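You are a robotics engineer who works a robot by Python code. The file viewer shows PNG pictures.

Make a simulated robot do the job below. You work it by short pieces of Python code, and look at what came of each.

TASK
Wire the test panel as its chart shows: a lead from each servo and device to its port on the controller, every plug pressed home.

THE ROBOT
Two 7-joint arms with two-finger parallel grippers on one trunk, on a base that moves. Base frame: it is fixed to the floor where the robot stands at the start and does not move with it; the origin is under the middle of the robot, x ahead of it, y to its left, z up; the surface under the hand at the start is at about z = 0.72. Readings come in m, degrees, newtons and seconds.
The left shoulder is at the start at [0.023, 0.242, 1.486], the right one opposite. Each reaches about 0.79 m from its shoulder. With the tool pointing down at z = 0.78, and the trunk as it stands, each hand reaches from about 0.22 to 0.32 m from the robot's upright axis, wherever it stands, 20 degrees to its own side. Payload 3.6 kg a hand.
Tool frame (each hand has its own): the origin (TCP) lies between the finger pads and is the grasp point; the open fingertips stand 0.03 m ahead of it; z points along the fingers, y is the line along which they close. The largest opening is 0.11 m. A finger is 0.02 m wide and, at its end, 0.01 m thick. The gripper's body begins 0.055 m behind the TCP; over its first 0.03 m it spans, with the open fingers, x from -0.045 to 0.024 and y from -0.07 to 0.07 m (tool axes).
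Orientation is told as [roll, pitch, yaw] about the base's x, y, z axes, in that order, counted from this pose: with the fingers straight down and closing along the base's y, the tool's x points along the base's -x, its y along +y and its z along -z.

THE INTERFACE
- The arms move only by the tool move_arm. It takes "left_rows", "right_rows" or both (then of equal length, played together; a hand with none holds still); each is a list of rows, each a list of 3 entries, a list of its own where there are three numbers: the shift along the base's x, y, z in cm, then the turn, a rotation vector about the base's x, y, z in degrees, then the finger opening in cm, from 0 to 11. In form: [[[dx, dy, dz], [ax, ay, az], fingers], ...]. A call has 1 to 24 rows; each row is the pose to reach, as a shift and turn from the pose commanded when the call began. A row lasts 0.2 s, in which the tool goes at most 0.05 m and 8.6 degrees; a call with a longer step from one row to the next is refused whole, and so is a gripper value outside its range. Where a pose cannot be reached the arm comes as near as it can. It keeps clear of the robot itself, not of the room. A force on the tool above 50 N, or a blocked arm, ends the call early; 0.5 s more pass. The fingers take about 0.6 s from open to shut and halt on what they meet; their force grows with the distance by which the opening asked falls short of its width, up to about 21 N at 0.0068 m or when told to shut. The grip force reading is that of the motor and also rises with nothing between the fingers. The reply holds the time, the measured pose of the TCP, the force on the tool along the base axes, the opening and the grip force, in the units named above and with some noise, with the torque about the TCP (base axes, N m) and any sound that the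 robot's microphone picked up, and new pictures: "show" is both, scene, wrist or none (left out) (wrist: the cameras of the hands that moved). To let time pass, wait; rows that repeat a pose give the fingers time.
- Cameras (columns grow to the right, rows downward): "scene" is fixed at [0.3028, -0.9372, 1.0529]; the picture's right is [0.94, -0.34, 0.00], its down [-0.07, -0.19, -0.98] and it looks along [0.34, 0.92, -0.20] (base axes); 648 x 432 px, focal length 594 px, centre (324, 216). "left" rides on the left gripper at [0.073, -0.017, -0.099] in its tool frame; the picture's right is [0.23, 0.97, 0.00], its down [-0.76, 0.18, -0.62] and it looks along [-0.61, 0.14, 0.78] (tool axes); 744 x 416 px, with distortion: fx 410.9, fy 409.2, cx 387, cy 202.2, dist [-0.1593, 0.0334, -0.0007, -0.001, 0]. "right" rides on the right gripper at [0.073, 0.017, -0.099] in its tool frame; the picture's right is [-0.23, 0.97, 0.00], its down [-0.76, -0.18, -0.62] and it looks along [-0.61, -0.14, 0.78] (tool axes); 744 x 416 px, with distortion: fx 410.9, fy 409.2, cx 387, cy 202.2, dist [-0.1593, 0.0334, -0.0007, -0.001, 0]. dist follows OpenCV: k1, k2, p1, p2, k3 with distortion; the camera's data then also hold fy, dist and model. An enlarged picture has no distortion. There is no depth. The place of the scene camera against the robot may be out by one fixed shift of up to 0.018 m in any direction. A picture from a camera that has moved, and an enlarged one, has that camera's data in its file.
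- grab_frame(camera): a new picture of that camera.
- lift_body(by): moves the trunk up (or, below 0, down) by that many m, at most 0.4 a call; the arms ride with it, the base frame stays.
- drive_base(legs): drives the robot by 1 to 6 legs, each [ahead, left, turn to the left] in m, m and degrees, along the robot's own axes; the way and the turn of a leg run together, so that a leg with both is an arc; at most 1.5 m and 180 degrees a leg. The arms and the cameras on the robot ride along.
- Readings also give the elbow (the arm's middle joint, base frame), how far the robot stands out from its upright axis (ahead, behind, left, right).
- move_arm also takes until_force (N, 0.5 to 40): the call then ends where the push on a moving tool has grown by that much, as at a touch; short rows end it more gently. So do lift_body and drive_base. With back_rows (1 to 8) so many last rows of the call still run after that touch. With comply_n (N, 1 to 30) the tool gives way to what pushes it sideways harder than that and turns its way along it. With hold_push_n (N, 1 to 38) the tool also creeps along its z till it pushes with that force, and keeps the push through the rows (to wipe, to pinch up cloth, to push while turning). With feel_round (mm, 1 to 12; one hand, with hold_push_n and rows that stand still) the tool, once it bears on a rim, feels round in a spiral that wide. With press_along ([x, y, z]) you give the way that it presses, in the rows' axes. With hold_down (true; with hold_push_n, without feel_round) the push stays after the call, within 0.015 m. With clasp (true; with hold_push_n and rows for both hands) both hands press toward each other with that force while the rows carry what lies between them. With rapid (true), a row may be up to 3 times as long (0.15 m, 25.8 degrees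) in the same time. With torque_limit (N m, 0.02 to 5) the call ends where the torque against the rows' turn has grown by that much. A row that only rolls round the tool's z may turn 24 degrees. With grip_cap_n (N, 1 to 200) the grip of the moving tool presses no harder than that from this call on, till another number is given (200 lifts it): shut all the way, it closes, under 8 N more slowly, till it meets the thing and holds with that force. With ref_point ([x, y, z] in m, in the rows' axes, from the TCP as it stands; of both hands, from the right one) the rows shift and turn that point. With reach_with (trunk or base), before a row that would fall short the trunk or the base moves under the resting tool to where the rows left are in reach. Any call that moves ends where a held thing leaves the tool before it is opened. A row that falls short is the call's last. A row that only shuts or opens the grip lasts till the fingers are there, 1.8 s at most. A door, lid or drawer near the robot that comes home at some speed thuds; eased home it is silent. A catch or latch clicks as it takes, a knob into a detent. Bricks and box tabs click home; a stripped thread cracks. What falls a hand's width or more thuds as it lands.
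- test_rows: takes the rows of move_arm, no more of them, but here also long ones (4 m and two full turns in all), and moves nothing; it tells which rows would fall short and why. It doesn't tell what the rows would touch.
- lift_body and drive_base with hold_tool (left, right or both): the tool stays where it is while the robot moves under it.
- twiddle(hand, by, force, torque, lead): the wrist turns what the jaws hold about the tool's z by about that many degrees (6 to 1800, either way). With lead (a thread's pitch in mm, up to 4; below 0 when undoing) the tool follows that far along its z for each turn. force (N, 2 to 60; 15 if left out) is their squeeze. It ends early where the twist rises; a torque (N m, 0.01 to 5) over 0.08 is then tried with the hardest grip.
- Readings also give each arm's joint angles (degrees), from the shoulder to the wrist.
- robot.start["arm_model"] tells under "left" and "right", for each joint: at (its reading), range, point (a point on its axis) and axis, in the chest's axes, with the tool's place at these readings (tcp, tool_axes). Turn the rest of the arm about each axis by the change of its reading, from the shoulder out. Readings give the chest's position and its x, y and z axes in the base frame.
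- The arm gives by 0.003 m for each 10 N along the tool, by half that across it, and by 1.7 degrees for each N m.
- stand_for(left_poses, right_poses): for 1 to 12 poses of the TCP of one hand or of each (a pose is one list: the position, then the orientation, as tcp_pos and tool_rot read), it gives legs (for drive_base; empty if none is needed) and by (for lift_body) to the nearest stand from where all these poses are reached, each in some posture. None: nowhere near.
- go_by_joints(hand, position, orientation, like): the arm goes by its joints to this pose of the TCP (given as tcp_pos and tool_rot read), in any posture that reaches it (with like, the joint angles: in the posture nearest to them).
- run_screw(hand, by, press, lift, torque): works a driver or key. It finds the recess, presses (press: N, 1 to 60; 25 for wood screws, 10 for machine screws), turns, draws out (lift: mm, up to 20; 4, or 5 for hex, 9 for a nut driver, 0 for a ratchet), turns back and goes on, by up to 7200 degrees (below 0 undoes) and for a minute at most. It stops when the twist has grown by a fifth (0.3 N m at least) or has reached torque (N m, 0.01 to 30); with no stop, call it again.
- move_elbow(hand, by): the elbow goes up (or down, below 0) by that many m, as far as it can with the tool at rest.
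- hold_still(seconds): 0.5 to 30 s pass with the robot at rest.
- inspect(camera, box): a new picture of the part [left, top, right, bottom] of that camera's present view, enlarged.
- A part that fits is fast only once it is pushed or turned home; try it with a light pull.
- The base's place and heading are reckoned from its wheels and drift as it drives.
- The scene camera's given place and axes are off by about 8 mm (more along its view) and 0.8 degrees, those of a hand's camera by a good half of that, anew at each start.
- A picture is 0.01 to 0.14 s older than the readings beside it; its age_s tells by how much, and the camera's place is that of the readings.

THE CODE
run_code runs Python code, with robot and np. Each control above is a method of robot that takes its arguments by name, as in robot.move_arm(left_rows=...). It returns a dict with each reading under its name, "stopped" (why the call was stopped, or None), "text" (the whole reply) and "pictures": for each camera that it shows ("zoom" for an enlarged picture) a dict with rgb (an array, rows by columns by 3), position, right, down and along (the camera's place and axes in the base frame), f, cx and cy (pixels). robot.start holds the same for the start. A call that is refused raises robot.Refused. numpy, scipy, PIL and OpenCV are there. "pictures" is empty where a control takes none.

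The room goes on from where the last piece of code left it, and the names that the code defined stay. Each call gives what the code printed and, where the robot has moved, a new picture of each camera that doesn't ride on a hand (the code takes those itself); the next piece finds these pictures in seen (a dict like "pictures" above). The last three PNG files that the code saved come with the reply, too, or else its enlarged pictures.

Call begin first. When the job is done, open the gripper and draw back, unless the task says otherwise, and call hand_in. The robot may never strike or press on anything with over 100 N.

Request:
begin()

```text
The code runs in /workdir/runs/start0.
time: 0.0
left_tcp_pos: [0.376, 0.1705, 1.078]
left_tool_rot: [0.0, 0.0, 0.1]
left_ft_force: [-0.1, 0.1, -0.5]
left_wrist_torque: [0.0, 0.01, 0.04]
left_finger_gap: 0.1099
left_grasp_force: 0.1
left_joint angles: [9.7, -3.8, -9.6, 103.2, 58.5, -148.8, 70.0]
left_elbow: [0.0981, 0.217, 1.1811]
right_tcp_pos: [0.3893, -0.1327, 1.0095]
right_tool_rot: [0.0, 0.1, 0.0]
right_ft_force: [0.4, 0.4, -0.8]
right_wrist_torque: [0.0, 0.0, -0.02]
right_finger_gap: 0.1101
right_grasp_force: 0.0
right_joint angles: [66.4, 25.8, -110.7, 86.5, -132.2, 69.8, -128.0]
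right_elbow: [0.2845, -0.3545, 1.3566]
trunk travel left (down, up): [-0.599, 0.164]
robot x, y, heading: [-0.0, -0.0008, 0.2]
stands out: [0.449, 0.27, 0.299, 0.427]
chest position: [0.004, 0.0008, 1.4858]
chest axes: [[1.0, 0.0, -0.0075], [0.0, 1.0, 0.0], [0.0075, 0.0, 1.0]]
at 0 s; pictures: scene
```

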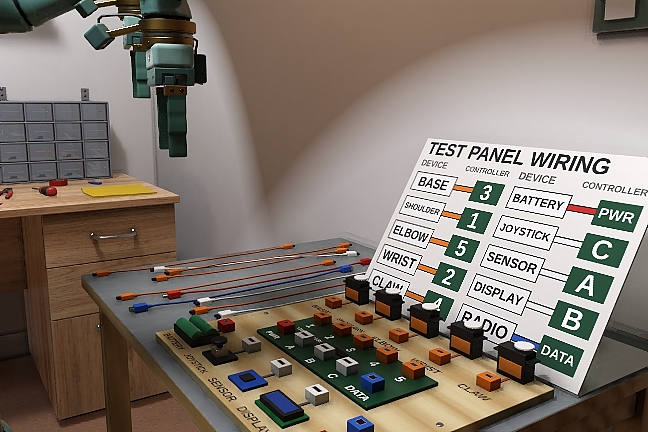

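```python
from PIL import Image
import cv2
def save(p,name):
    Image.fromarray(p['rgb']).save(name)
print(robot.start.keys())
r=robot.grab_frame(camera='left'); save(r['pictures']['left'],'l.png')
print({k:v for k,v in r['pictures']['left'].items() if k!='rgb'})
r=robot.grab_frame(camera='right'); save(r['pictures']['right'],'r.png')
print({k:v for k,v in r['pictures']['right'].items() if k!='rgb'})
r=robot.inspect(camera='scene',box=[340,120,648,400]); save(r['pictures']['zoom'],'z.png')
print({k:v for k,v in r['pictures']['zoom'].items() if k!='rgb'})
print(robot.start['arm_model'])
```

```text
dict_keys(['stopped', 'text', 'time', 'left_tcp_pos', 'left_tool_rot', 'left_ft_force', 'left_wrist_torque', 'left_finger_gap', 'left_grasp_force', 'left_joint angles', 'left_elbow', 'right_tcp_pos', 'right_tool_rot', 'right_ft_force', 'right_wrist_torque', 'right_finger_gap', 'right_grasp_force', 'right_joint angles', 'right_elbow', 'trunk travel left (down, up)', 'robot x, y, heading', 'stands out', 'chest position', 'chest axes', 'pictures', 'arm_model'])
{'position': array([0.3016, 0.1535, 1.1791]), 'right': array([-2.262e-01,  9.741e-01,  5.000e-04]), 'down': array([0.7615, 0.1765, 0.6236]), 'along': array([ 0.6074,  0.1415, -0.7818]), 'f': 410.9, 'cx': 387.0, 'cy': 202.2, 'fy': 409.2, 'dist': array([-0.1593,  0.0334, -0.0007, -0.001 ,  0.    ]), 'model': 'radial', 'age_s': 0.021}
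{'position': array([ 0.3144, -0.1154,  1.1088]), 'right': array([ 2.273e-01,  9.738e-01, -5.000e-04]), 'down': array([ 0.7629, -0.1778,  0.6216]), 'along': array([ 0.6052, -0.1416, -0.7834]), 'f': 410.9, 'cx': 387.0, 'cy': 202.2, 'fy': 409.2, 'dist': array([-0.1593,  0.0334, -0.0007, -0.001 ,  0.    ]), 'model': 'radial', 'age_s': 0.024}
{'position': array([ 0.3028, -0.9372,  1.0529]), 'right': array([ 0.9391, -0.3436,  0.    ]), 'down': array([-0.0686, -0.1876, -0.9798]), 'along': array([ 0.3367,  0.9202, -0.1998]), 'f': 915.6, 'cx': 148.1, 'cy': 148.1, 'age_s': 0.093}
{'left': {'at': [9.74, -3.81, -9.59, 103.2, 58.49, -148.8, 70.0], 'range': [[-66.0, 170.0], [-23.0, 147.0], [-147.0, 147.0], [2.0, 144.0], [-164.0, 164.0], [-164.0, 164.0], [-172.0, 172.0]], 'point': [[0.0195, 0.1737, 0.0002], [0.0195, 0.2418, 0.0002], [0.0353, 0.2355, -0.0918], [0.1005, 0.2162, -0.3014], [0.1953, 0.1997, -0.2914], [0.3726, 0.171, -0.2135], [0.373, 0.171, -0.2685]], 'axis': [[0.0, -1.0, 0.0], [0.9855, 0.0, 0.1696], [-0.1692, 0.0664, 0.9833], [-0.1753, -0.9839, 0.0363], [-0.9056, 0.1466, -0.3979], [-0.8174, -0.2961, 0.4942], [-0.0074, 0.0001, 1.0]], 'slides': [False, False, False, False, False, False, False], 'tcp': [0.374, 0.171, -0.4035], 'tool_axes': [[-1.0, 0.0001, -0.0074], [0.0001, 1.0, -0.0001], [0.0074, -0.0001, -1.0]]}, 'right': {'at': [66.44, 25.76, -110.69, 86.53, -132.18, 69.81, -128.04], 'range': [[-66.0, 170.0], [-23.0, 147.0], [-147.0, 147.0], [2.0, 144.0], [-164.0, 164.0], [-164.0, 164.0], [-172.0, 172.0]], 'point': [[0.0195, -0.1736, 0.0003], [0.0195, -0.2417, 0.0003], [0.0968, -0.2823, -0.0334], [0.2838, -0.3527, -0.1261], [0.3334, -0.2917, -0.1825], [0.3884, -0.1322, -0.2818], [0.3888, -0.1322, -0.3368]], 'axis': [[0.0, -1.0, 0.0], [-0.3993, 0.0, -0.9168], [0.8257, -0.4346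, -0.3596], [0.5144, 0.3183, 0.7963], [0.2812, 0.8147, -0.5072], [-0.6783, 0.5335, -0.5052], [0.0071, -0.0003, -1.0]], 'slides': [False, False, False, False, False, False, False], 'tcp': [0.3898, -0.1322, -0.4718], 'tool_axes': [[-1.0, 0.0001, -0.0071], [0.0001, 1.0, -0.0003], [0.0071, -0.0003, -1.0]]}}
at 0 s; pictures: l.png, r.png, z.png
```

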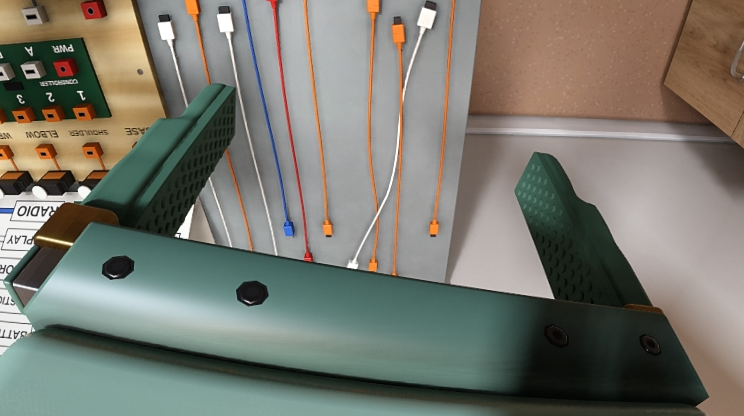

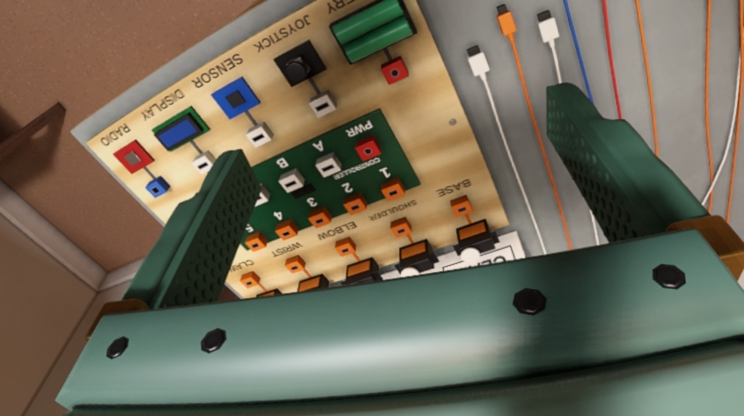

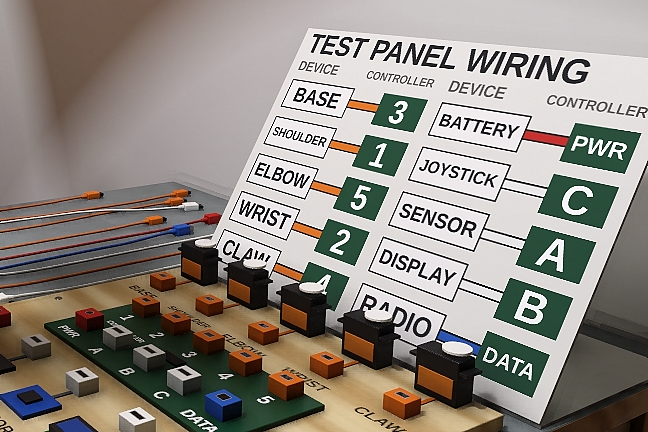

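```python
print(robot.start['text'])
r=robot.inspect(camera='left',box=[140,0,300,90]); save(r['pictures']['zoom'],'z1.png')
print({k:v for k,v in r['pictures']['zoom'].items() if k!='rgb'}, r['pictures']['zoom']['rgb'].shape)
r=robot.inspect(camera='right',box=[230,50,430,240]); save(r['pictures']['zoom'],'z2.png')
r=robot.inspect(camera='scene',box=[70,230,380,432]); save(r['pictures']['zoom'],'z3.png')
import inspect as _i
print([m for m in dir(robot) if not m.startswith('_')])
```

```text
time: 0.0
left_tcp_pos: [0.376, 0.1705, 1.078]
left_tool_rot: [0.0, 0.0, 0.1]
left_ft_force: [-0.1, 0.1, -0.5]
left_wrist_torque: [0.0, 0.01, 0.04]
left_finger_gap: 0.1099
left_grasp_force: 0.1
left_joint angles: [9.7, -3.8, -9.6, 103.2, 58.5, -148.8, 70.0]
left_elbow: [0.0981, 0.217, 1.1811]
right_tcp_pos: [0.3893, -0.1327, 1.0095]
right_tool_rot: [0.0, 0.1, 0.0]
right_ft_force: [0.4, 0.4, -0.8]
right_wrist_torque: [0.0, 0.0, -0.02]
right_finger_gap: 0.1101
right_grasp_force: 0.0
right_joint angles: [66.4, 25.8, -110.7, 86.5, -132.2, 69.8, -128.0]
right_elbow: [0.2845, -0.3545, 1.3566]
trunk travel left (down, up): [-0.599, 0.164]
robot x, y, heading: [-0.0, -0.0008, 0.2]
stands out: [0.449, 0.27, 0.299, 0.427]
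chest position: [0.004, 0.0008, 1.4858]
chest axes: [[1.0, 0.0, -0.0075], [0.0, 1.0, 0.0], [0.0075, 0.0, 1.0]]
{'position': array([0.3016, 0.1535, 1.1791]), 'right': array([-2.262e-01,  9.741e-01,  5.000e-04]), 'down': array([0.7615, 0.1765, 0.6236]), 'along': array([ 0.6074,  0.1415, -0.7818]), 'f': 1556.9, 'cx': 1057.9, 'cy': 851.7, 'age_s': 0.021} (417, 744, 3)
['Refused', 'start']
at 0 s; pictures: z1.png, z2.png, z3.png
```

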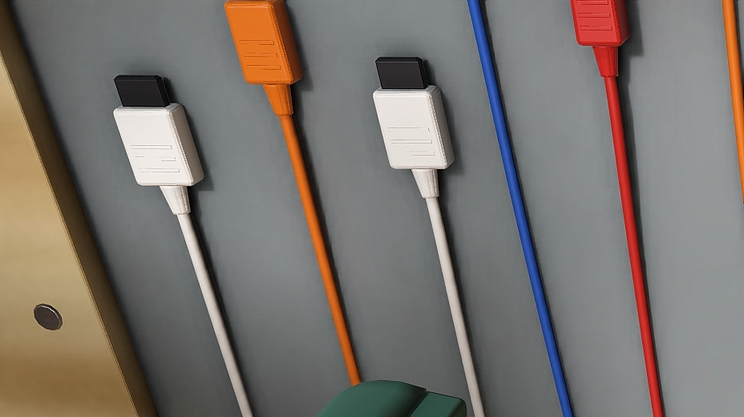

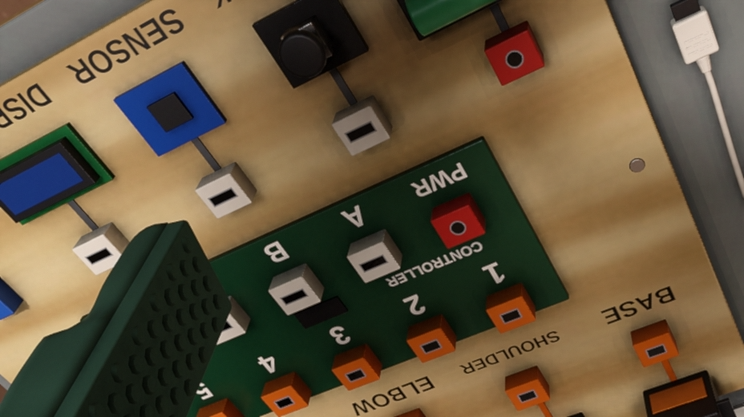

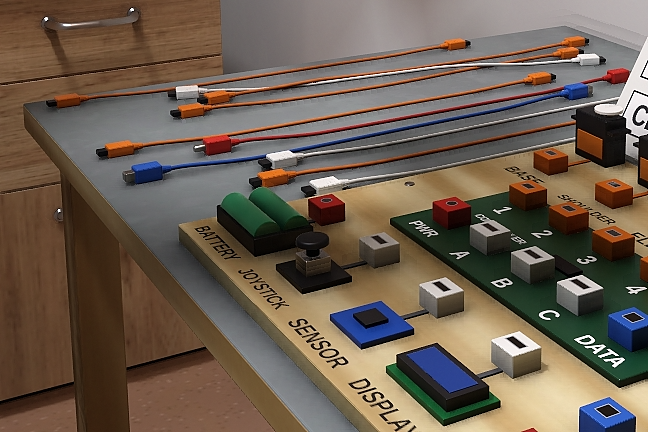

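```python
import time
lib = r'''
import numpy as np, cv2, time
from PIL import Image, ImageDraw
from scipy.spatial.transform import Rotation as Rot
np.set_printoptions(precision=4, suppress=True, linewidth=160)
R0=np.diag([-1.,1.,-1.])
def rpy2R(rpy): return Rot.from_euler('xyz',rpy,degrees=True).as_matrix()@R0
def R2rpy(R): return Rot.from_matrix(R@R0.T).as_euler('xyz',degrees=True)
def rv(v): return Rot.from_rotvec(np.radians(v)).as_matrix()
def R2rv(R): return np.degrees(Rot.from_matrix(R).as_rotvec())
def unit(v):
    v=np.asarray(v,float); return v/np.linalg.norm(v)
def save(p,name):
    a=p['rgb'] if isinstance(p,dict) else p
    Image.fromarray(np.ascontiguousarray(a)).save(name)
def camR(p):
    M=np.stack([p['right'],p['down'],p['along']],1)
    u,s,vt=np.linalg.svd(M); return u@vt
def proj(p,X):
    X=np.asarray(X,float); Y=(X-p['position'])@camR(p)
    x=Y[...,0]/Y[...,2]; y=Y[...,1]/Y[...,2]
    if 'dist' in p and p['dist'] is not None:
        k1,k2,p1,p2,k3=p['dist']; r2=x*x+y*y
        s=1+k1*r2+k2*r2*r2
        x,y=x*s+2*p1*x*y+p2*(r2+2*x*x), y*s+p1*(r2+2*y*y)+2*p2*x*y
    return np.stack([p['f']*x+p['cx'],p.get('fy',p['f'])*y+p['cy']],-1)
def ray(p,uv):
    uv=np.asarray(uv,float)
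    x0=(uv[...,0]-p['cx'])/p['f']; y0=(uv[...,1]-p['cy'])/p.get('fy',p['f'])
    x,y=x0,y0
    if 'dist' in p and p['dist'] is not None:
        k1,k2,p1,p2,k3=p['dist']
        for _ in range(20):
            r2=x*x+y*y; s=1+k1*r2+k2*r2*r2
            x,y=(x0-2*p1*x*y-p2*(r2+2*x*x))/s,(y0-p1*(r2+2*y*y)-2*p2*x*y)/s
    d=np.stack([x,y,np.ones_like(x)],-1)@camR(p).T
    return d/np.linalg.norm(d,axis=-1,keepdims=True)
def onz(p,uv,z):
    d=ray(p,uv); t=(z-p['position'][2])/d[...,2]
    return p['position']+d*t[...,None]
def tri(obs):
    A=np.zeros((3,3)); b=np.zeros(3)
    for p,uv in obs:
        d=ray(p,uv); M=np.eye(3)-np.outer(d,d); A+=M; b+=M@p['position']
    X=np.linalg.solve(A,b)
    return X,[float(np.linalg.norm(np.cross(ray(p,uv),X-p['position']))) for p,uv in obs]
def ortho(p,z,xr,yr,res=0.0007,grid=0.05):
    # up = +x, left = +y
    xs=np.arange(xr[1],xr[0],-res); ys=np.arange(yr[1],yr[0],-res)
    XX,YY=np.meshgrid(xs,ys,indexing='ij'); P=np.stack([XX,YY,np.full_like(XX,z)],-1)
    uv=proj(p,P).astype(np.float32)
    behind=((P-p['position'])@np.asarray(p['along']))<=0; uv[behind]=-1
    im=cv2.remap(p['rgb'],uv[...,0],uv[...,1],cv2.INTER_CUBIC)
    if grid: im=gridon(im,xr,yr,res,grid)
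    return im
def gridon(im,xr,yr,res,grid):
    im=np.ascontiguousarray(im); ov=im.copy()
    for x in np.arange(np.ceil(xr[0]/grid)*grid,xr[1],grid):
        r=int(round((xr[1]-x)/res)); cv2.line(ov,(0,r),(im.shape[1],r),(0,255,255),1)
    for y in np.arange(np.ceil(yr[0]/grid)*grid,yr[1],grid):
        c=int(round((yr[1]-y)/res)); cv2.line(ov,(c,0),(c,im.shape[0]),(0,255,255),1)
    im=cv2.addWeighted(im,0.7,ov,0.3,0)
    for x in np.arange(np.ceil(xr[0]/grid)*grid,xr[1],grid):
        r=int(round((xr[1]-x)/res)); cv2.putText(im,'%.3g'%x,(1,r-2),0,0.38,(255,255,0),1,cv2.LINE_AA)
    for y in np.arange(np.ceil(yr[0]/grid)*grid,yr[1],grid):
        c=int(round((yr[1]-y)/res)); cv2.putText(im,'%.3g'%round(y,4),(c+2,11),0,0.38,(255,255,0),1,cv2.LINE_AA)
    return im
'''
open('lib.py','w').write(lib); exec(lib)
pl=robot.grab_frame(camera='left')['pictures']['left']
r=robot.grab_frame(camera='right'); pr=r['pictures']['right']
print(r.keys())
save(ortho(pl,0.72,(0.28,0.9),(-0.15,0.45),0.0008),'o1.png')
save(ortho(pr,0.745,(0.28,0.8),(-0.5,0.15),0.0008),'o2.png')
ps=robot.grab_frame(camera='scene')['pictures']['scene']
print(tri([(pl,(92,10)),(pr,(395,72)),(ps,(226,321))]))
print(tri([(pl,(65,68)),(pr,(368,151)),(ps,(286,323))]))
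print(tri([(pl,(167,28)),(pr,(479,64))]))
```

```text
dict_keys(['stopped', 'text', 'taken', 'pictures'])
(array([ 0.4502, -0.1397,  0.739 ]), [0.003792028173554926, 0.0006030147556803416, 0.0043941658119095815])
(array([ 0.5251, -0.1847,  0.7427]), [0.0026126094228187597, 0.0013009550833554097, 0.0038076610653136034])
(array([ 0.4658, -0.06  ,  0.7252]), [0.0005021598075800639, 0.000502159807579854])
at 0 s; pictures: o1.png, o2.png
```

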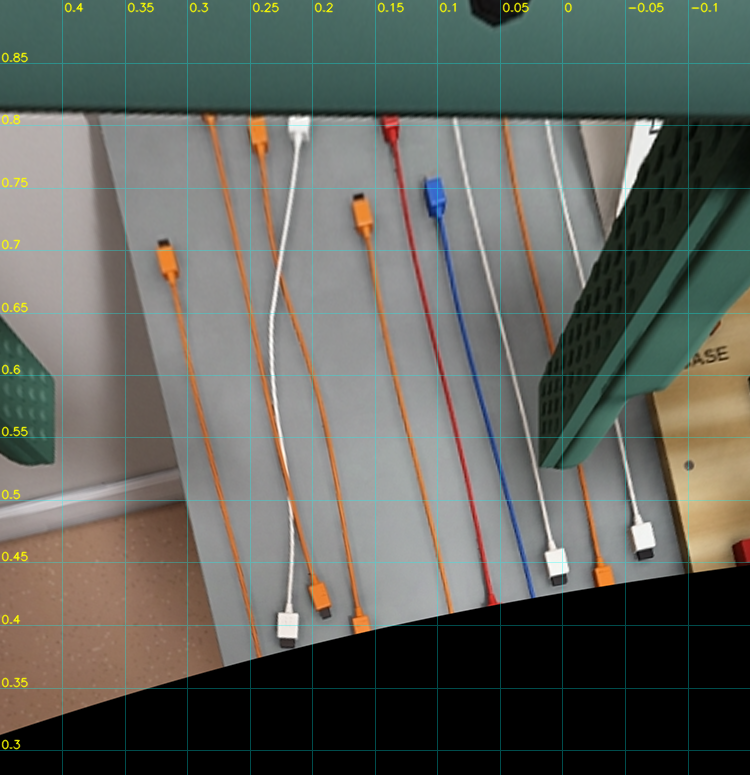

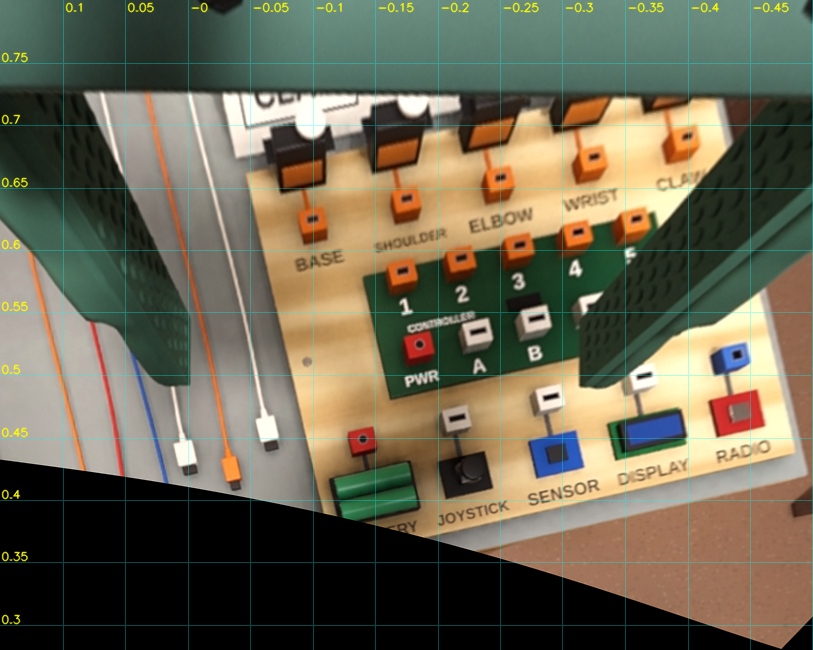

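```python
lib2 = r'''
S={}
def upd(r):
    global S
    if 'left_tcp_pos' in r: S=r
    return r
def pose(h): return np.array(S[h+'_tcp_pos'],float), rpy2R(S[h+'_tool_rot'])
GRIP={'left':11.0,'right':11.0}
def mkrows(h,way,step=0.04,rstep=7.0,start=None,nmin=1):
    # way: list of (pos,R,grip) absolute; returns list of absolute poses
    p,R=pose(h) if start is None else start
    out=[]
    for w in way:
        p1=p if w[0] is None else np.array(w[0],float); R1=R if w[1] is None else w[1]
        g=w[2] if len(w)>2 and w[2] is not None else (out[-1][2] if out else GRIP[h])
        v=R2rv(R1@R.T)
        n=max(nmin,int(np.ceil(max(np.linalg.norm(p1-p)/step,np.linalg.norm(v)/rstep)-1e-9)))
        for i in range(1,n+1):
            out.append((p+(p1-p)*i/n, rv(v*i/n)@R, g))
        p,R=p1,R1
    return out
def rel(poses,p,R): return [[list(map(float,(a-p)*100)),list(map(float,R2rv(B@R.T))),float(g)] for a,B,g in poses]
def brief(r,hs=('left','right')):
    for h in hs:
        print(h,'pos',np.array(r[h+'_tcp_pos']),'rot',r[h+'_tool_rot'],'F',r[h+'_ft_force'],'gap',r[h+'_finger_gap'],'gf',r[h+'_grasp_force'],'q',np.round(r[h+'_joint angles']).astype(int).tolist())
    if r.get('stopped'): print('STOPPED',r['stopped'])
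def extra(r):
    keys=('time','left_','right_','trunk','robot x','stands out','chest')
    L=[l for l in r['text'].split('\n') if l and not l.startswith(keys)]
    if L: print('  >>',' | '.join(L))
def test(h,way,start=None):
    p,R=pose(h)
    poses=[(np.array(w[0],float),w[1],5.0) for w in way]
    r=robot.test_rows(**{h+'_rows':rel(poses,p,R)})
    return r
'''
open('lib2.py','w').write(lib2); exec(lib2)
upd(robot.hold_still(seconds=0.5)); brief(S)
r=test('left',[([0.45,0.15,1.1],rpy2R([0,20,13]))]); print(r)
r=test('right',[([0.45,-0.25,1.05],rpy2R([0,20,13]))]); print(r)
```

```text
left pos [0.376  0.1705 1.078 ] rot [0.0, 0.0, 0.1] F [0.6, 0.0, -0.7] gap 0.1099 gf 0.1 q [10, -4, -10, 103, 58, -149, 70]
right pos [ 0.3893 -0.1327  1.0095] rot [0.0, 0.1, 0.0] F [0.5, 0.9, -0.1] gap 0.1101 gf 0.1 q [66, 26, -111, 86, -132, 70, -128]
{'stopped': None, 'text': 'every row is in reach', 'every row is in reach': '', 'pictures': {}}
{'stopped': None, 'text': 'right hand would fall short: row 1 (row 1: joint 7 at its end (1 is at the shoulder); short by 0.028 m and 5.0 degrees; another posture of the arm reaches the last pose; with reach_with the robot looks for a place from which the rows are in reach)', 'right hand would fall short': 'row 1 (row 1: joint 7 at its end (1 is at the shoulder); short by 0.028 m and 5.0 degrees; another posture of the arm reaches the last pose; with reach_with the robot looks for a place from which the rows are in reach)', 'pictures': {}}
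at 1 s; pictures: scene
```

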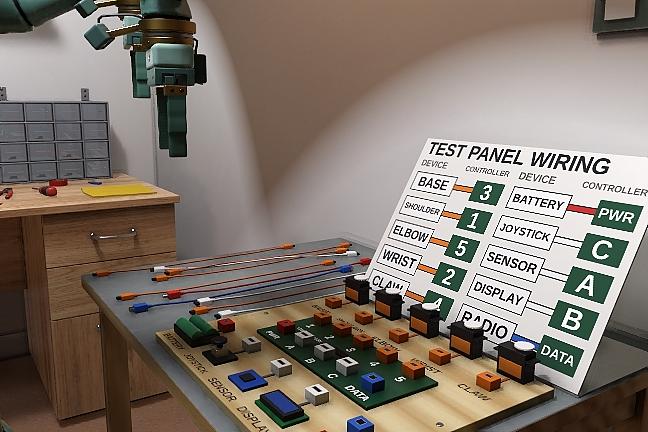

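```python
lib3 = r'''
AM=robot.start['arm_model']
def _rodr(a,th):
    K=np.array([[0,-a[2],a[1]],[a[2],0,-a[0]],[-a[1],a[0],0]])
    return np.eye(3)+np.sin(th)*K+(1-np.cos(th))*K@K
_AM={h:dict(at=np.array(AM[h]['at']),rng=np.array(AM[h]['range']),pt=np.array(AM[h]['point']),ax=np.array([unit(a) for a in AM[h]['axis']]),tcp=np.array(AM[h]['tcp']),R=np.array(AM[h]['tool_axes']).T) for h in ('left','right')}
def chest():
    return np.array(S['chest position'],float), np.array(S['chest axes'],float).T
def fk(h,q,ch=None,full=False):
    m=_AM[h]; c,C=chest() if ch is None else ch
    R=C.copy(); t=c.copy(); P=[];A=[]
    for i in range(7):
        P.append(R@m['pt'][i]+t); A.append(R@m['ax'][i])
        Ri=_rodr(m['ax'][i],np.radians(q[i]-m['at'][i]))
        t=t+R@(m['pt'][i]-Ri@m['pt'][i]); R=R@Ri
    p=R@m['tcp']+t; Rt=R@m['R']
    if full: return p,Rt,np.array(P),np.array(A)
    return p,Rt
def ik(h,p,R,q0,ch=None,it=80,center=0.0):
    m=_AM[h]; q=np.array(q0,float); lo,hi=m['rng'][:,0]+2,m['rng'][:,1]-2
    mid=(lo+hi)/2; half=(hi-lo)/2
    for k in range(it):
        pc,Rc,P,A=fk(h,q,ch,True)
        e=np.r_[p-pc,0.2*Rot.from_matrix(R@Rc.T).as_rotvec()]
        if np.linalg.norm(e)<2e-4 and (center==0 or k>it//2): break
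        J=np.vstack([np.cross(A,pc-P).T,0.2*A.T])
        Jp=J.T@np.linalg.inv(J@J.T+1e-4*np.eye(6))
        dq=Jp@e
        if center and k<it//2:
            g=-((q-mid)/half)**5*center
            dq=dq+(np.eye(7)-Jp@J)@g
        n=np.abs(dq).max()
        if n>0.3: dq*=0.3/n
        q=np.clip(q+np.degrees(dq),lo,hi)
    pc,Rc=fk(h,q,ch)
    return q,np.linalg.norm(p-pc)+0.2*np.linalg.norm(Rot.from_matrix(R@Rc.T).as_rotvec())
def margin(h,q):
    r=_AM[h]['rng']; return float(np.min(np.minimum(q-r[:,0],r[:,1]-q)))
def qnow(h): return np.array(S[h+'_joint angles'],float)
def go(h,way,step=0.04,rstep=7.0,quiet=False,nmin=1,**kw):
    poses=mkrows(h,way,step,rstep,nmin=nmin)
    r=None
    while poses:
        ch,poses=poses[:24],poses[24:]
        p,R=pose(h)
        r=upd(robot.move_arm(**{h+'_rows':rel(ch,p,R)},**kw))
        GRIP[h]=ch[-1][2]
        if not quiet or r.get('stopped'): extra(r)
        if r.get('stopped'): break
    if not quiet: brief(r,(h,))
    return r
def grab(c): return robot.grab_frame(camera=c)['pictures'][c]
def zoom(c,box): return robot.inspect(camera=c,box=[int(round(b)) for b in box])['pictures']['zoom']
'''
open('lib3.py','w').write(lib3); exec(lib3)
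for h in ('left','right'):
    p,R=fk(h,qnow(h)); print(p,R2rpy(R))
go('left',[([0.45,0.17,1.12],rpy2R([0,12,0]))])
pl=grab('left'); save(pl,'l.png')
save(ortho(pl,0.72,(0.25,0.95),(-0.15,0.45),0.0008),'o1.png')
```

```text
[0.3747 0.1719 1.0792] [-0.0034  0.0465 -0.0178]
[ 0.3902 -0.1318  1.0107] [-0.0561  0.036  -0.0871]
  >> left joints allow a turn about the tool's z of: [270.0, -90.0]
left pos [0.4502 0.17   1.122 ] rot [0.0, 12.0, 0.1] F [-0.9, 0.3, -0.3] gap 0.1099 gf 0.1 q [50, 24, -57, 78, 106, -129, 89]
at 3 s; pictures: scene, l.png, o1.png
```

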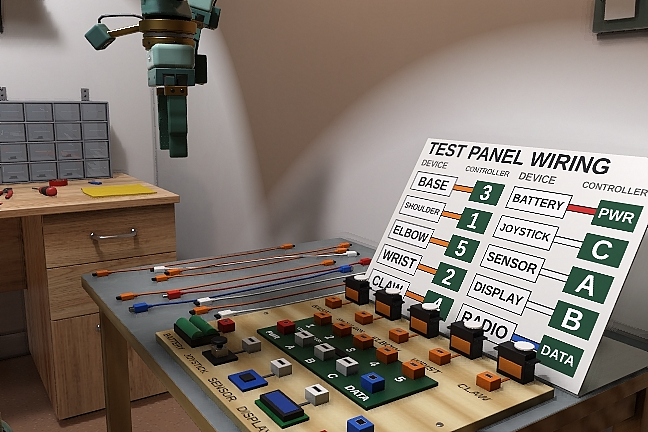

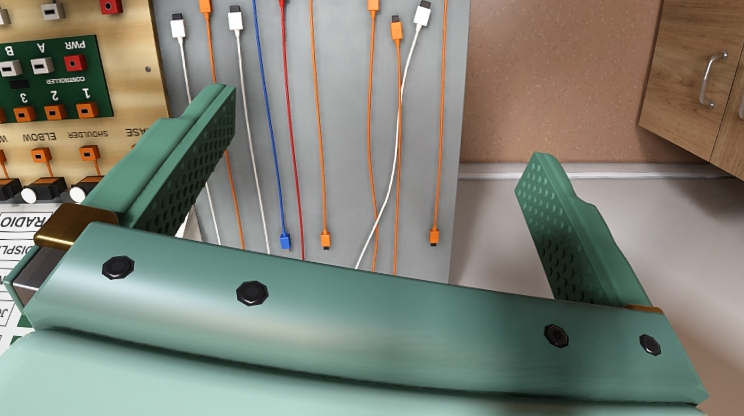

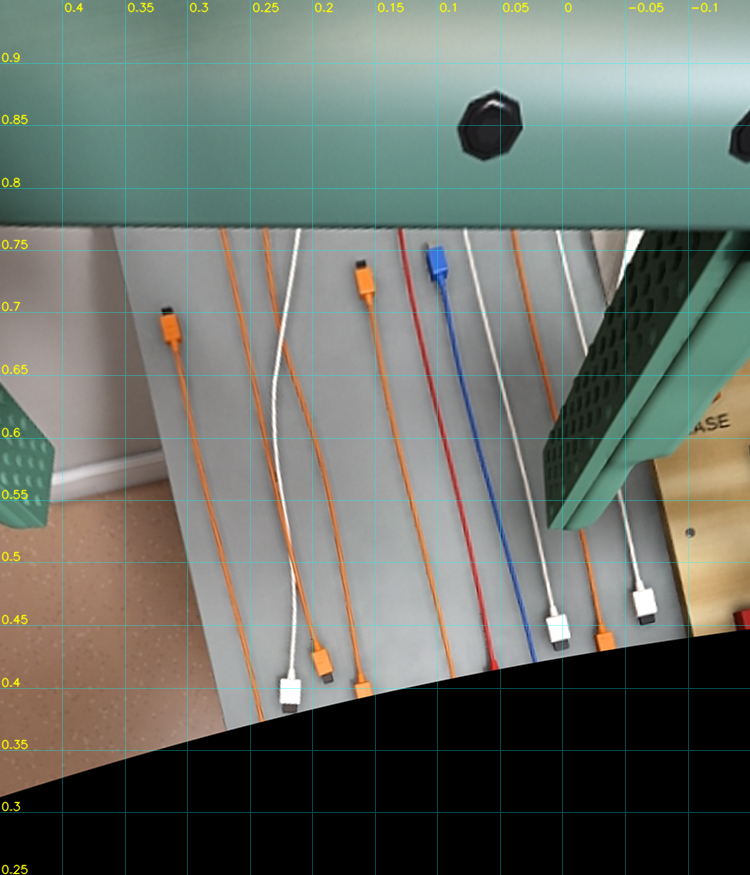

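```python
go('left',[([0.42,0.14,1.05],rpy2R([0,28,0]))])
pn=grab('left'); save(pn,'l1.png')
zn=zoom('left',[130,20,500,200]); save(zn,'zn.png')
go('left',[([0.52,0.17,1.10],rpy2R([0,-5,0]))])
pf=grab('left'); save(pf,'l2.png')
```

```text
>> left joints allow a turn about the tool's z of: [250.0, -100.0]
left pos [0.4198 0.1403 1.049 ] rot [-0.1, 28.2, -0.3] F [0.1, 0.8, 0.4] gap 0.1099 gf 0.1 q [49, 12, -60, 52, 108, -129, 80]
  >> left joints allow a turn about the tool's z of: [240.0, -100.0]
left pos [0.5156 0.1713 1.1006] rot [-0.2, -5.3, 0.0] F [-0.2, 0.4, 0.3] gap 0.1099 gf 0.1 q [49, 21, -56, 72, 79, -106, 72]
at 6 s; pictures: scene, l1.png, zn.png, l2.png
```

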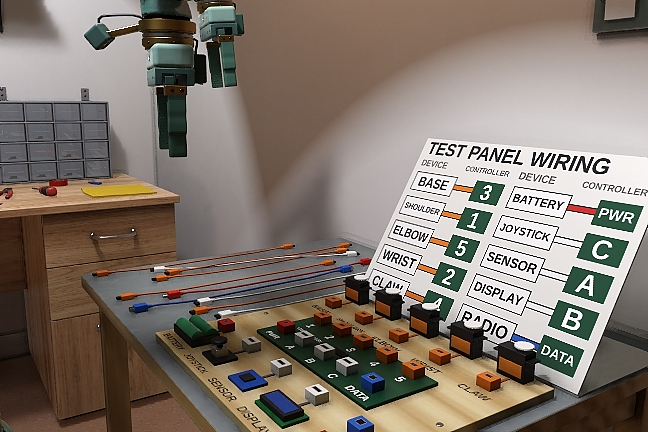

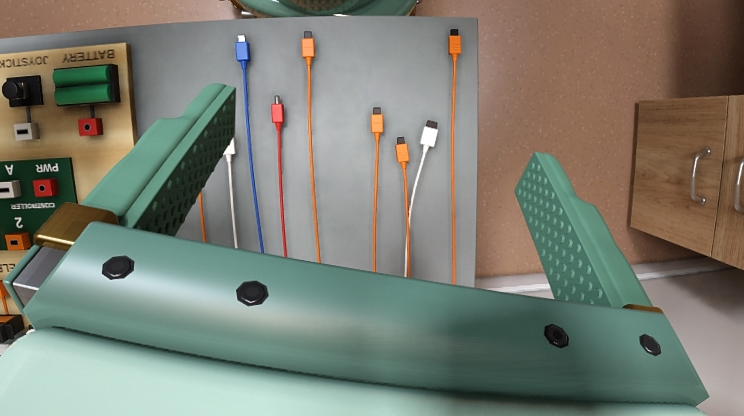

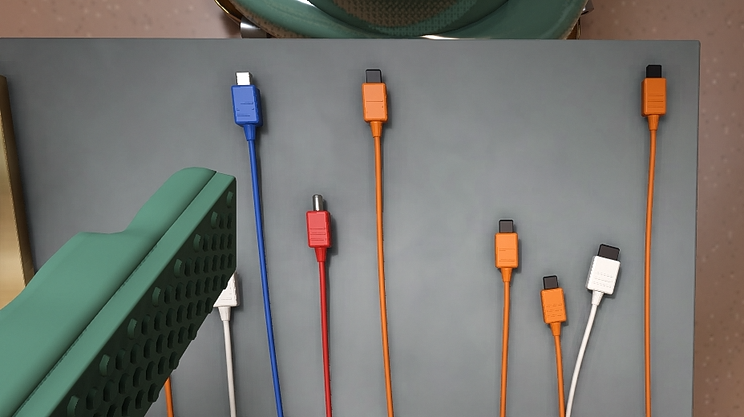

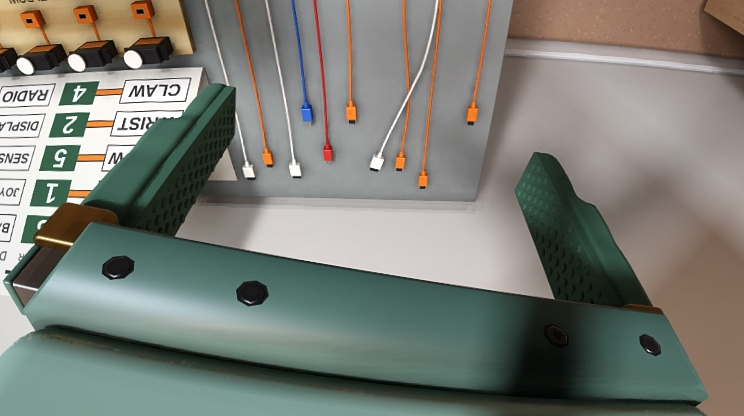

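```python
xr,yr=(0.25,0.95),(-0.2,0.45)
a=ortho(pn,0.724,xr,yr,0.0008,0); b=ortho(pl,0.724,xr,yr,0.0008,0); c=ortho(pf,0.724,xr,yr,0.0008,0)
im=b.copy(); r1=int((0.95-0.42)/0.0008); im[r1:]=a[r1:]; r2=int((0.95-0.68)/0.0008); im[:r2]=c[:r2]
save(gridon(im,xr,yr,0.0008,0.05),'map.png')
save(zoom('scene',[70,0,270,170]),'g.png')
rng=np.random.default_rng(0)
def iks(h,p,R,n=30,ch=None):
    m=_AM[h]; out=[]
    for i in range(n):
        q0=rng.uniform(m['rng'][:,0],m['rng'][:,1])*0.8
        q0[3]=abs(q0[3])+10
        q,e=ik(h,np.array(p,float),R,q0,ch,it=60,center=0.3)
        if e<1e-3: out.append(q)
    out.sort(key=lambda q:-margin(h,q)); return out
t=time.time()
for q in iks('right',[0.42,-0.25,1.12],rpy2R([0,10,13]),20)[:8]: print(np.round(q),margin('right',q),fk('right',q,None,True)[2][3])
print(time.time()-t)
```

```text
[  60.   43.  -79.   90.  108. -108.   68.] 53.59391846037853 [ 0.2407 -0.4316  1.3655]
[  55.   42.  -71.   90.  107. -113.   70.] 50.61831062681681 [ 0.2336 -0.428   1.3485]
[  77.   43. -103.   90.  112.  -90.   63.] 43.67279726404843 [ 0.264  -0.4308  1.4211]
[  96.   34. -134.   90.  -95.   68. -164.] 8.255945909490464 [ 0.2937 -0.3995  1.4918]
[  86.   40. -117.   90. -110.   80. -167.] 5.470251732152576 [ 0.2774 -0.4214  1.4531]
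[  80.   42. -109.   90. -117.   86. -169.] 3.2183519322852305 [ 0.2693 -0.428   1.4337]
[  50.   40.  -63.   90. -155.  120.  170.] 2.0 [ 0.2261 -0.422   1.3304]
0.7024133205413818
at 6 s; pictures: map.png, g.png
```

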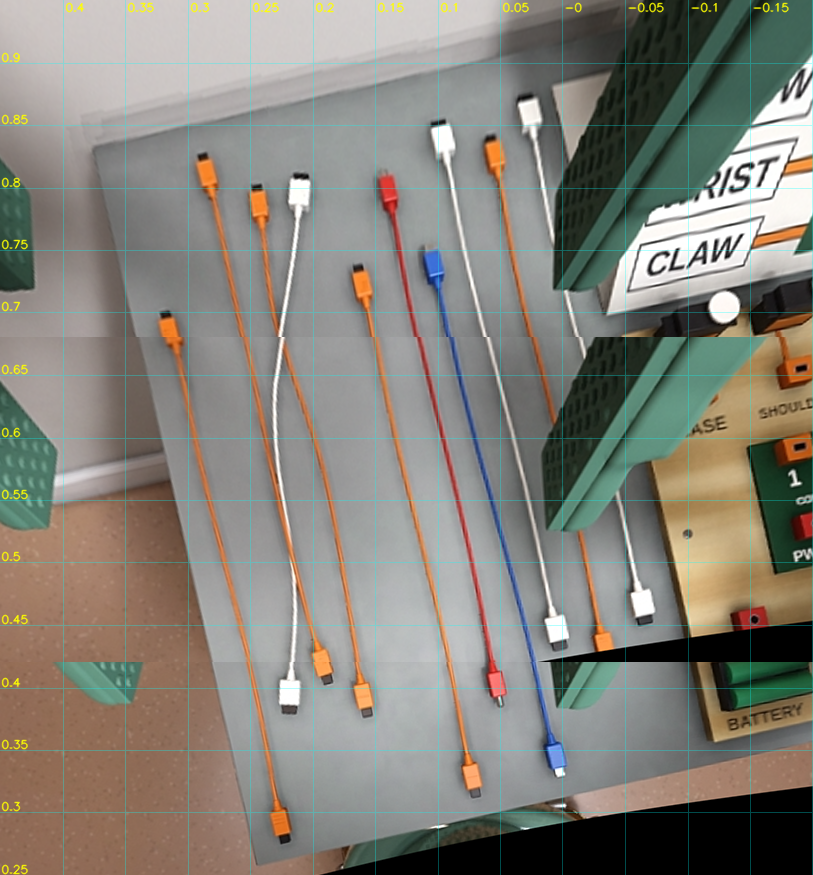

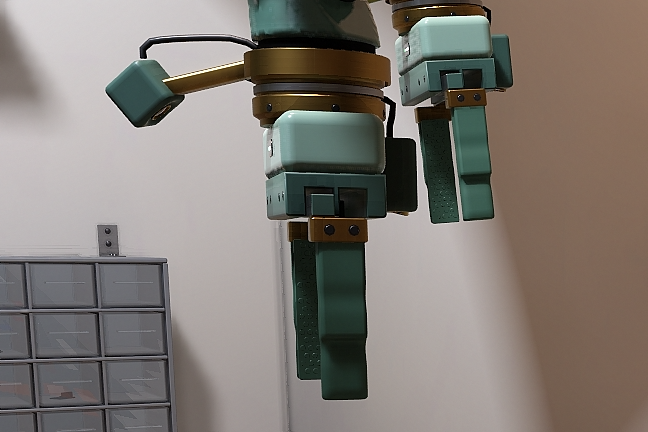

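```python
r=upd(robot.go_by_joints(hand='right',position=[0.42,-0.25,1.12],orientation=[0,10,13],like=[57,42,-74,90,107,-111,69])); extra(r); brief(r)
r=upd(robot.lift_body(by=-0.2)); print(r['text'])
pr=grab('right'); save(pr,'r.png'); pl2=grab('left'); save(pl2,'l.png')
```

```text
left pos [0.5156 0.1709 1.1007] rot [-0.2, -5.3, 0.0] F [-0.9, -0.3, 0.3] gap 0.1099 gf 0.2 q [49, 22, -56, 72, 80, -106, 72]
right pos [ 0.4201 -0.25    1.1198] rot [0.1, 9.7, 13.1] F [-0.6, -0.5, 0.4] gap 0.1101 gf 0.1 q [58, 42, -76, 90, 107, -110, 69]
time: 13.9
left_tcp_pos: [0.5172, 0.17, 0.901]
left_tool_rot: [-0.1, -5.2, 0.0]
left_ft_force: [-0.4, -0.6, -0.1]
left_wrist_torque: [-0.02, -0.02, -0.02]
left_finger_gap: 0.1099
left_grasp_force: 0.1
left_joint angles: [48.8, 22.9, -52.5, 79.3, 79.2, -110.4, 76.1]
left_elbow: [0.2675, 0.3416, 1.0874]
right_tcp_pos: [0.4207, -0.2494, 0.9202]
right_tool_rot: [0.1, 9.7, 13.2]
right_ft_force: [-0.4, -0.2, -0.1]
right_wrist_torque: [0.01, 0.02, 0.0]
right_finger_gap: 0.1101
right_grasp_force: 0.1
right_joint angles: [65.7, 46.0, -83.3, 96.8, 107.6, -104.3, 70.6]
right_elbow: [0.2587, -0.4463, 1.1736]
trunk travel left (down, up): [-0.399, 0.364]
robot x, y, heading: [-0.0, -0.0008, 0.2]
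stands out: [0.557, 0.27, 0.42, 0.515]
chest position: [0.0266, 0.0004, 1.2862]
chest axes: [[0.9973, 0.0, -0.0732], [0.0, 1.0, 0.0001], [0.0732, -0.0001, 0.9973]]
at 14 s; pictures: scene, r.png, l.png
```

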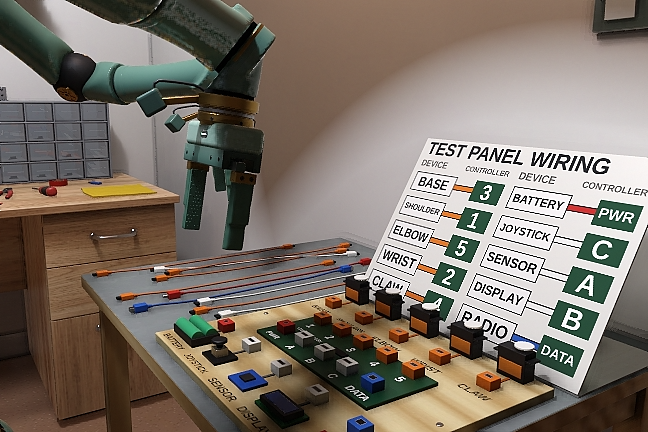

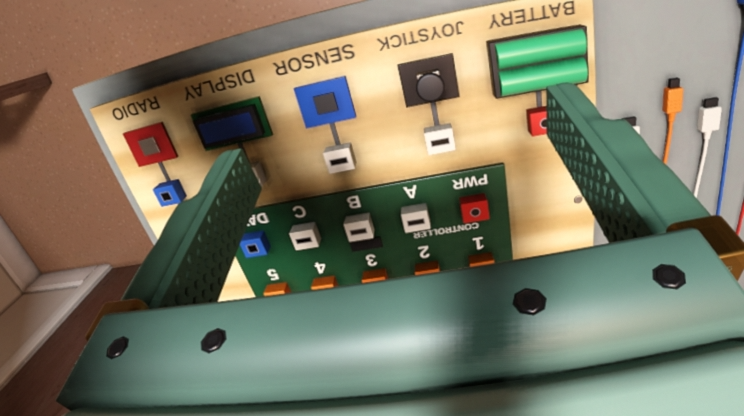

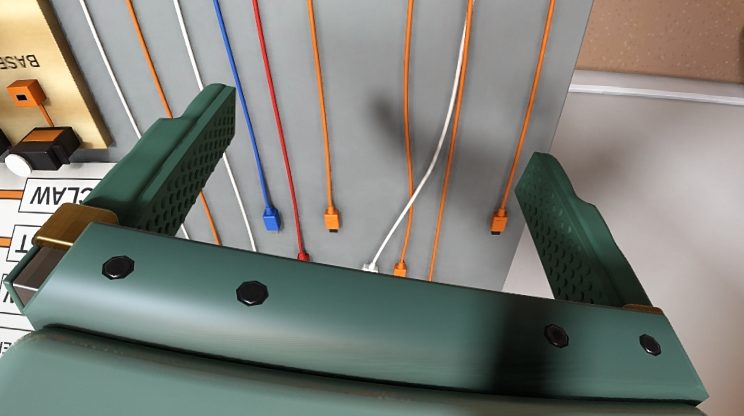

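```python
go('right',[([0.49,-0.26,0.90],rpy2R([0,12,20]))])
pr=grab('right'); save(pr,'r.png')
save(zoom('right',[250,60,520,260]),'z1.png')
go('left',[([0.36,0.10,0.85],rpy2R([0,20,0]))])
pl2=grab('left'); save(pl2,'l.png')
```

```text
>> right joints allow a turn about the tool's z of: [120.0, -220.0]
right pos [ 0.4889 -0.2626  0.8976] rot [0.1, 12.2, 19.8] F [0.3, -1.3, -0.1] gap 0.1101 gf 0.1 q [67, 35, -81, 72, 108, -106, 51]
  >> left joints allow a turn about the tool's z of: [280.0, -70.0]
left pos [0.3592 0.1008 0.8493] rot [0.0, 19.8, 0.0] F [0.4, 0.1, -0.1] gap 0.1099 gf 0.0 q [42, 20, -64, 86, 102, -125, 100]
at 17 s; pictures: scene, r.png, z1.png, l.png
```

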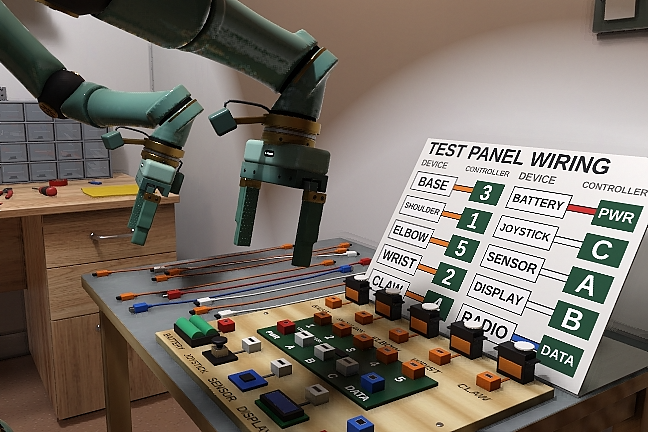

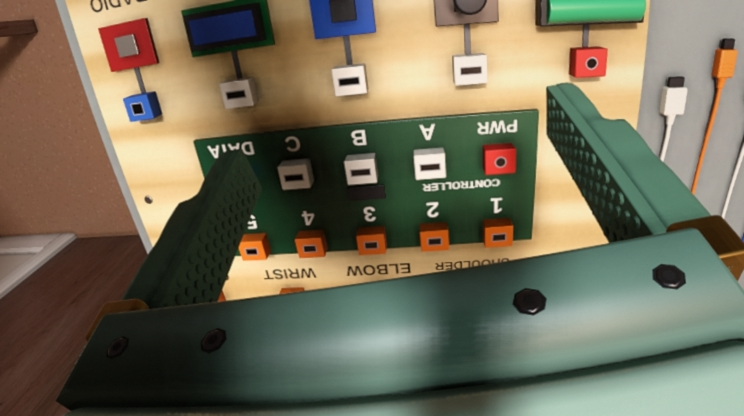

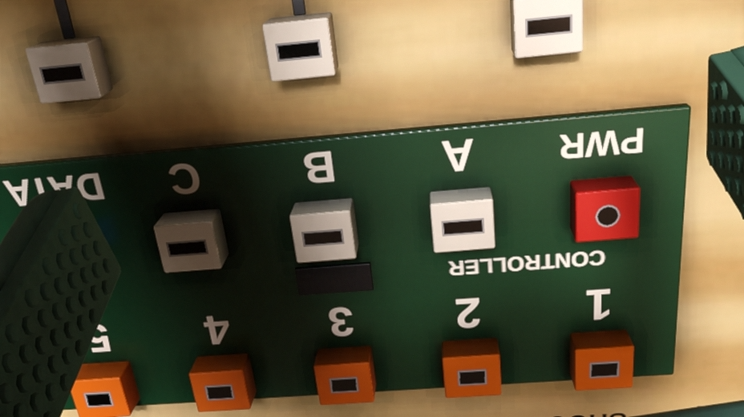

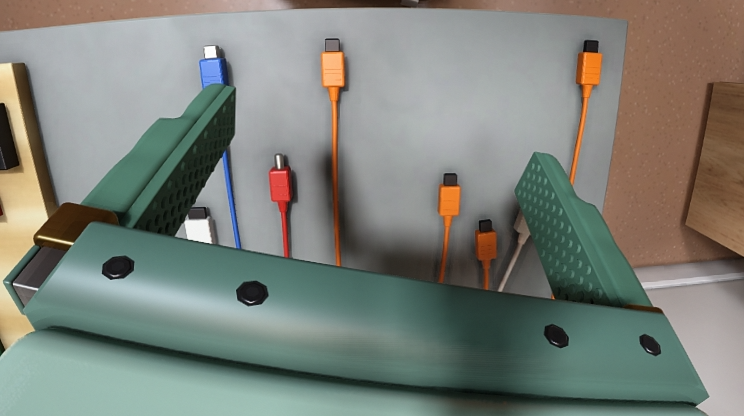

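```python
a=zoom('right',[405,140,529,260]); b=zoom('right',[110,60,270,150]); 
save(a,'z1.png'); save(b,'z2.png')
c=zoom('left',[180,25,370,215]); save(c,'z3.png')
print(a['rgb'].shape,b['rgb'].shape,c['rgb'].shape)
```

```text
(417, 744, 3) (417, 744, 3) (417, 744, 3)
at 17 s; pictures: z1.png, z2.png, z3.png
```

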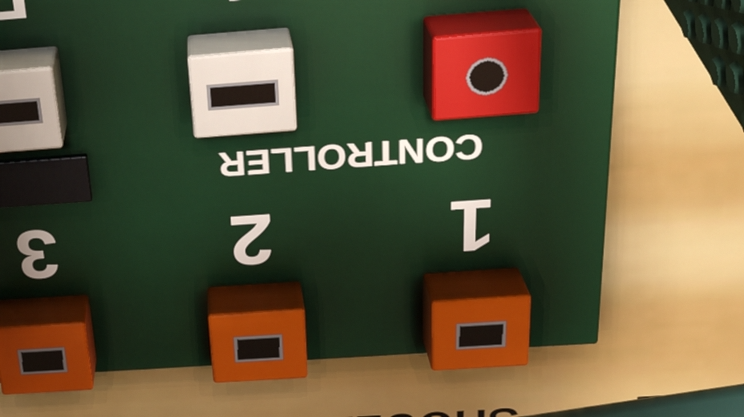

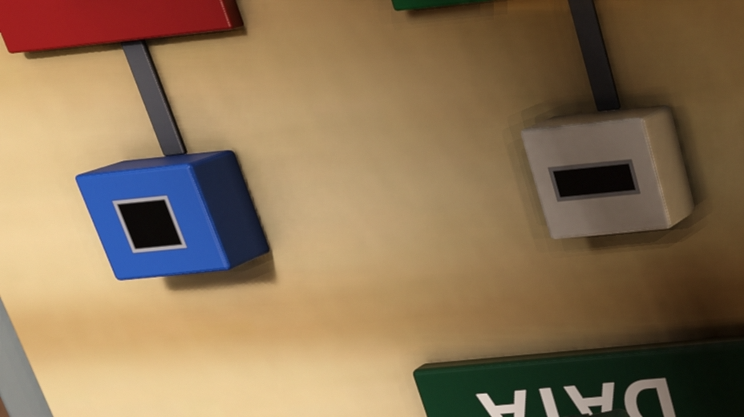

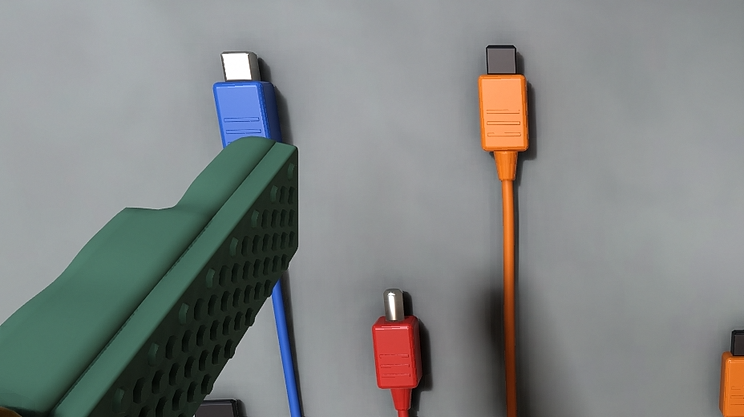

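```python
uvs={'RADIO':(138,108),'DISPLAY':(235,95),'SENSOR':(349,81),'JOYSTICK':(471,71),'BATTERY':(591,63),'C':(294,177),'B':(360,173),'A':(430,167),'PWR':(501,162),'5':(251,251),'4':(309,248),'3':(371,244),'2':(435,240),'1':(499,236)}
for k,uv in uvs.items(): print(k,onz(pr,uv,0.745))
def patch(p,c,ang,size=(0.03,0.03),res=0.0001,n=None):
    # rows: -u (up = +u), cols: -v (left=+v); ang = heading of u in degrees
    u=np.array([np.cos(np.radians(ang)),np.sin(np.radians(ang)),0]); v=np.array([-u[1],u[0],0])
    nr,nc=int(round(size[0]/res))|1,int(round(size[1]/res))|1
    a=-(np.arange(nr)-nr//2)*res; b=-(np.arange(nc)-nc//2)*res
    P=np.asarray(c)+a[:,None,None]*u+b[None,:,None]*v
    uv=proj(p,P).astype(np.float32)
    return cv2.remap(p['rgb'],uv[...,0],uv[...,1],cv2.INTER_CUBIC),P
ims=[patch(a,onz(pr,uvs[k],0.745),13)[0] for k in ('A','PWR','1')]+[patch(b,onz(pr,uvs[k],0.745),13)[0] for k in ('RADIO',)]
save(np.hstack(ims),'z1.png')
pc=patch(c,onz(pl2,(333,75),0.728),13,(0.05,0.1),0.000125)[0]; save(pc,'z2.png')
```

```text
RADIO [ 0.518  -0.4429  0.745 ]
DISPLAY [ 0.5019 -0.369   0.745 ]
SENSOR [ 0.4843 -0.2933  0.745 ]
JOYSTICK [ 0.4678 -0.2176  0.745 ]
BATTERY [ 0.4502 -0.1423  0.745 ]
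C [ 0.5567 -0.327   0.745 ]
B [ 0.5472 -0.2803  0.745 ]
A [ 0.5359 -0.2327  0.745 ]
PWR [ 0.5252 -0.1849  0.745 ]
5 [ 0.6264 -0.3613  0.745 ]
4 [ 0.6158 -0.3143  0.745 ]
3 [ 0.6047 -0.2667  0.745 ]
2 [ 0.5939 -0.2191  0.745 ]
1 [ 0.5836 -0.1719  0.745 ]
at 17 s; pictures: z1.png, z2.png
```

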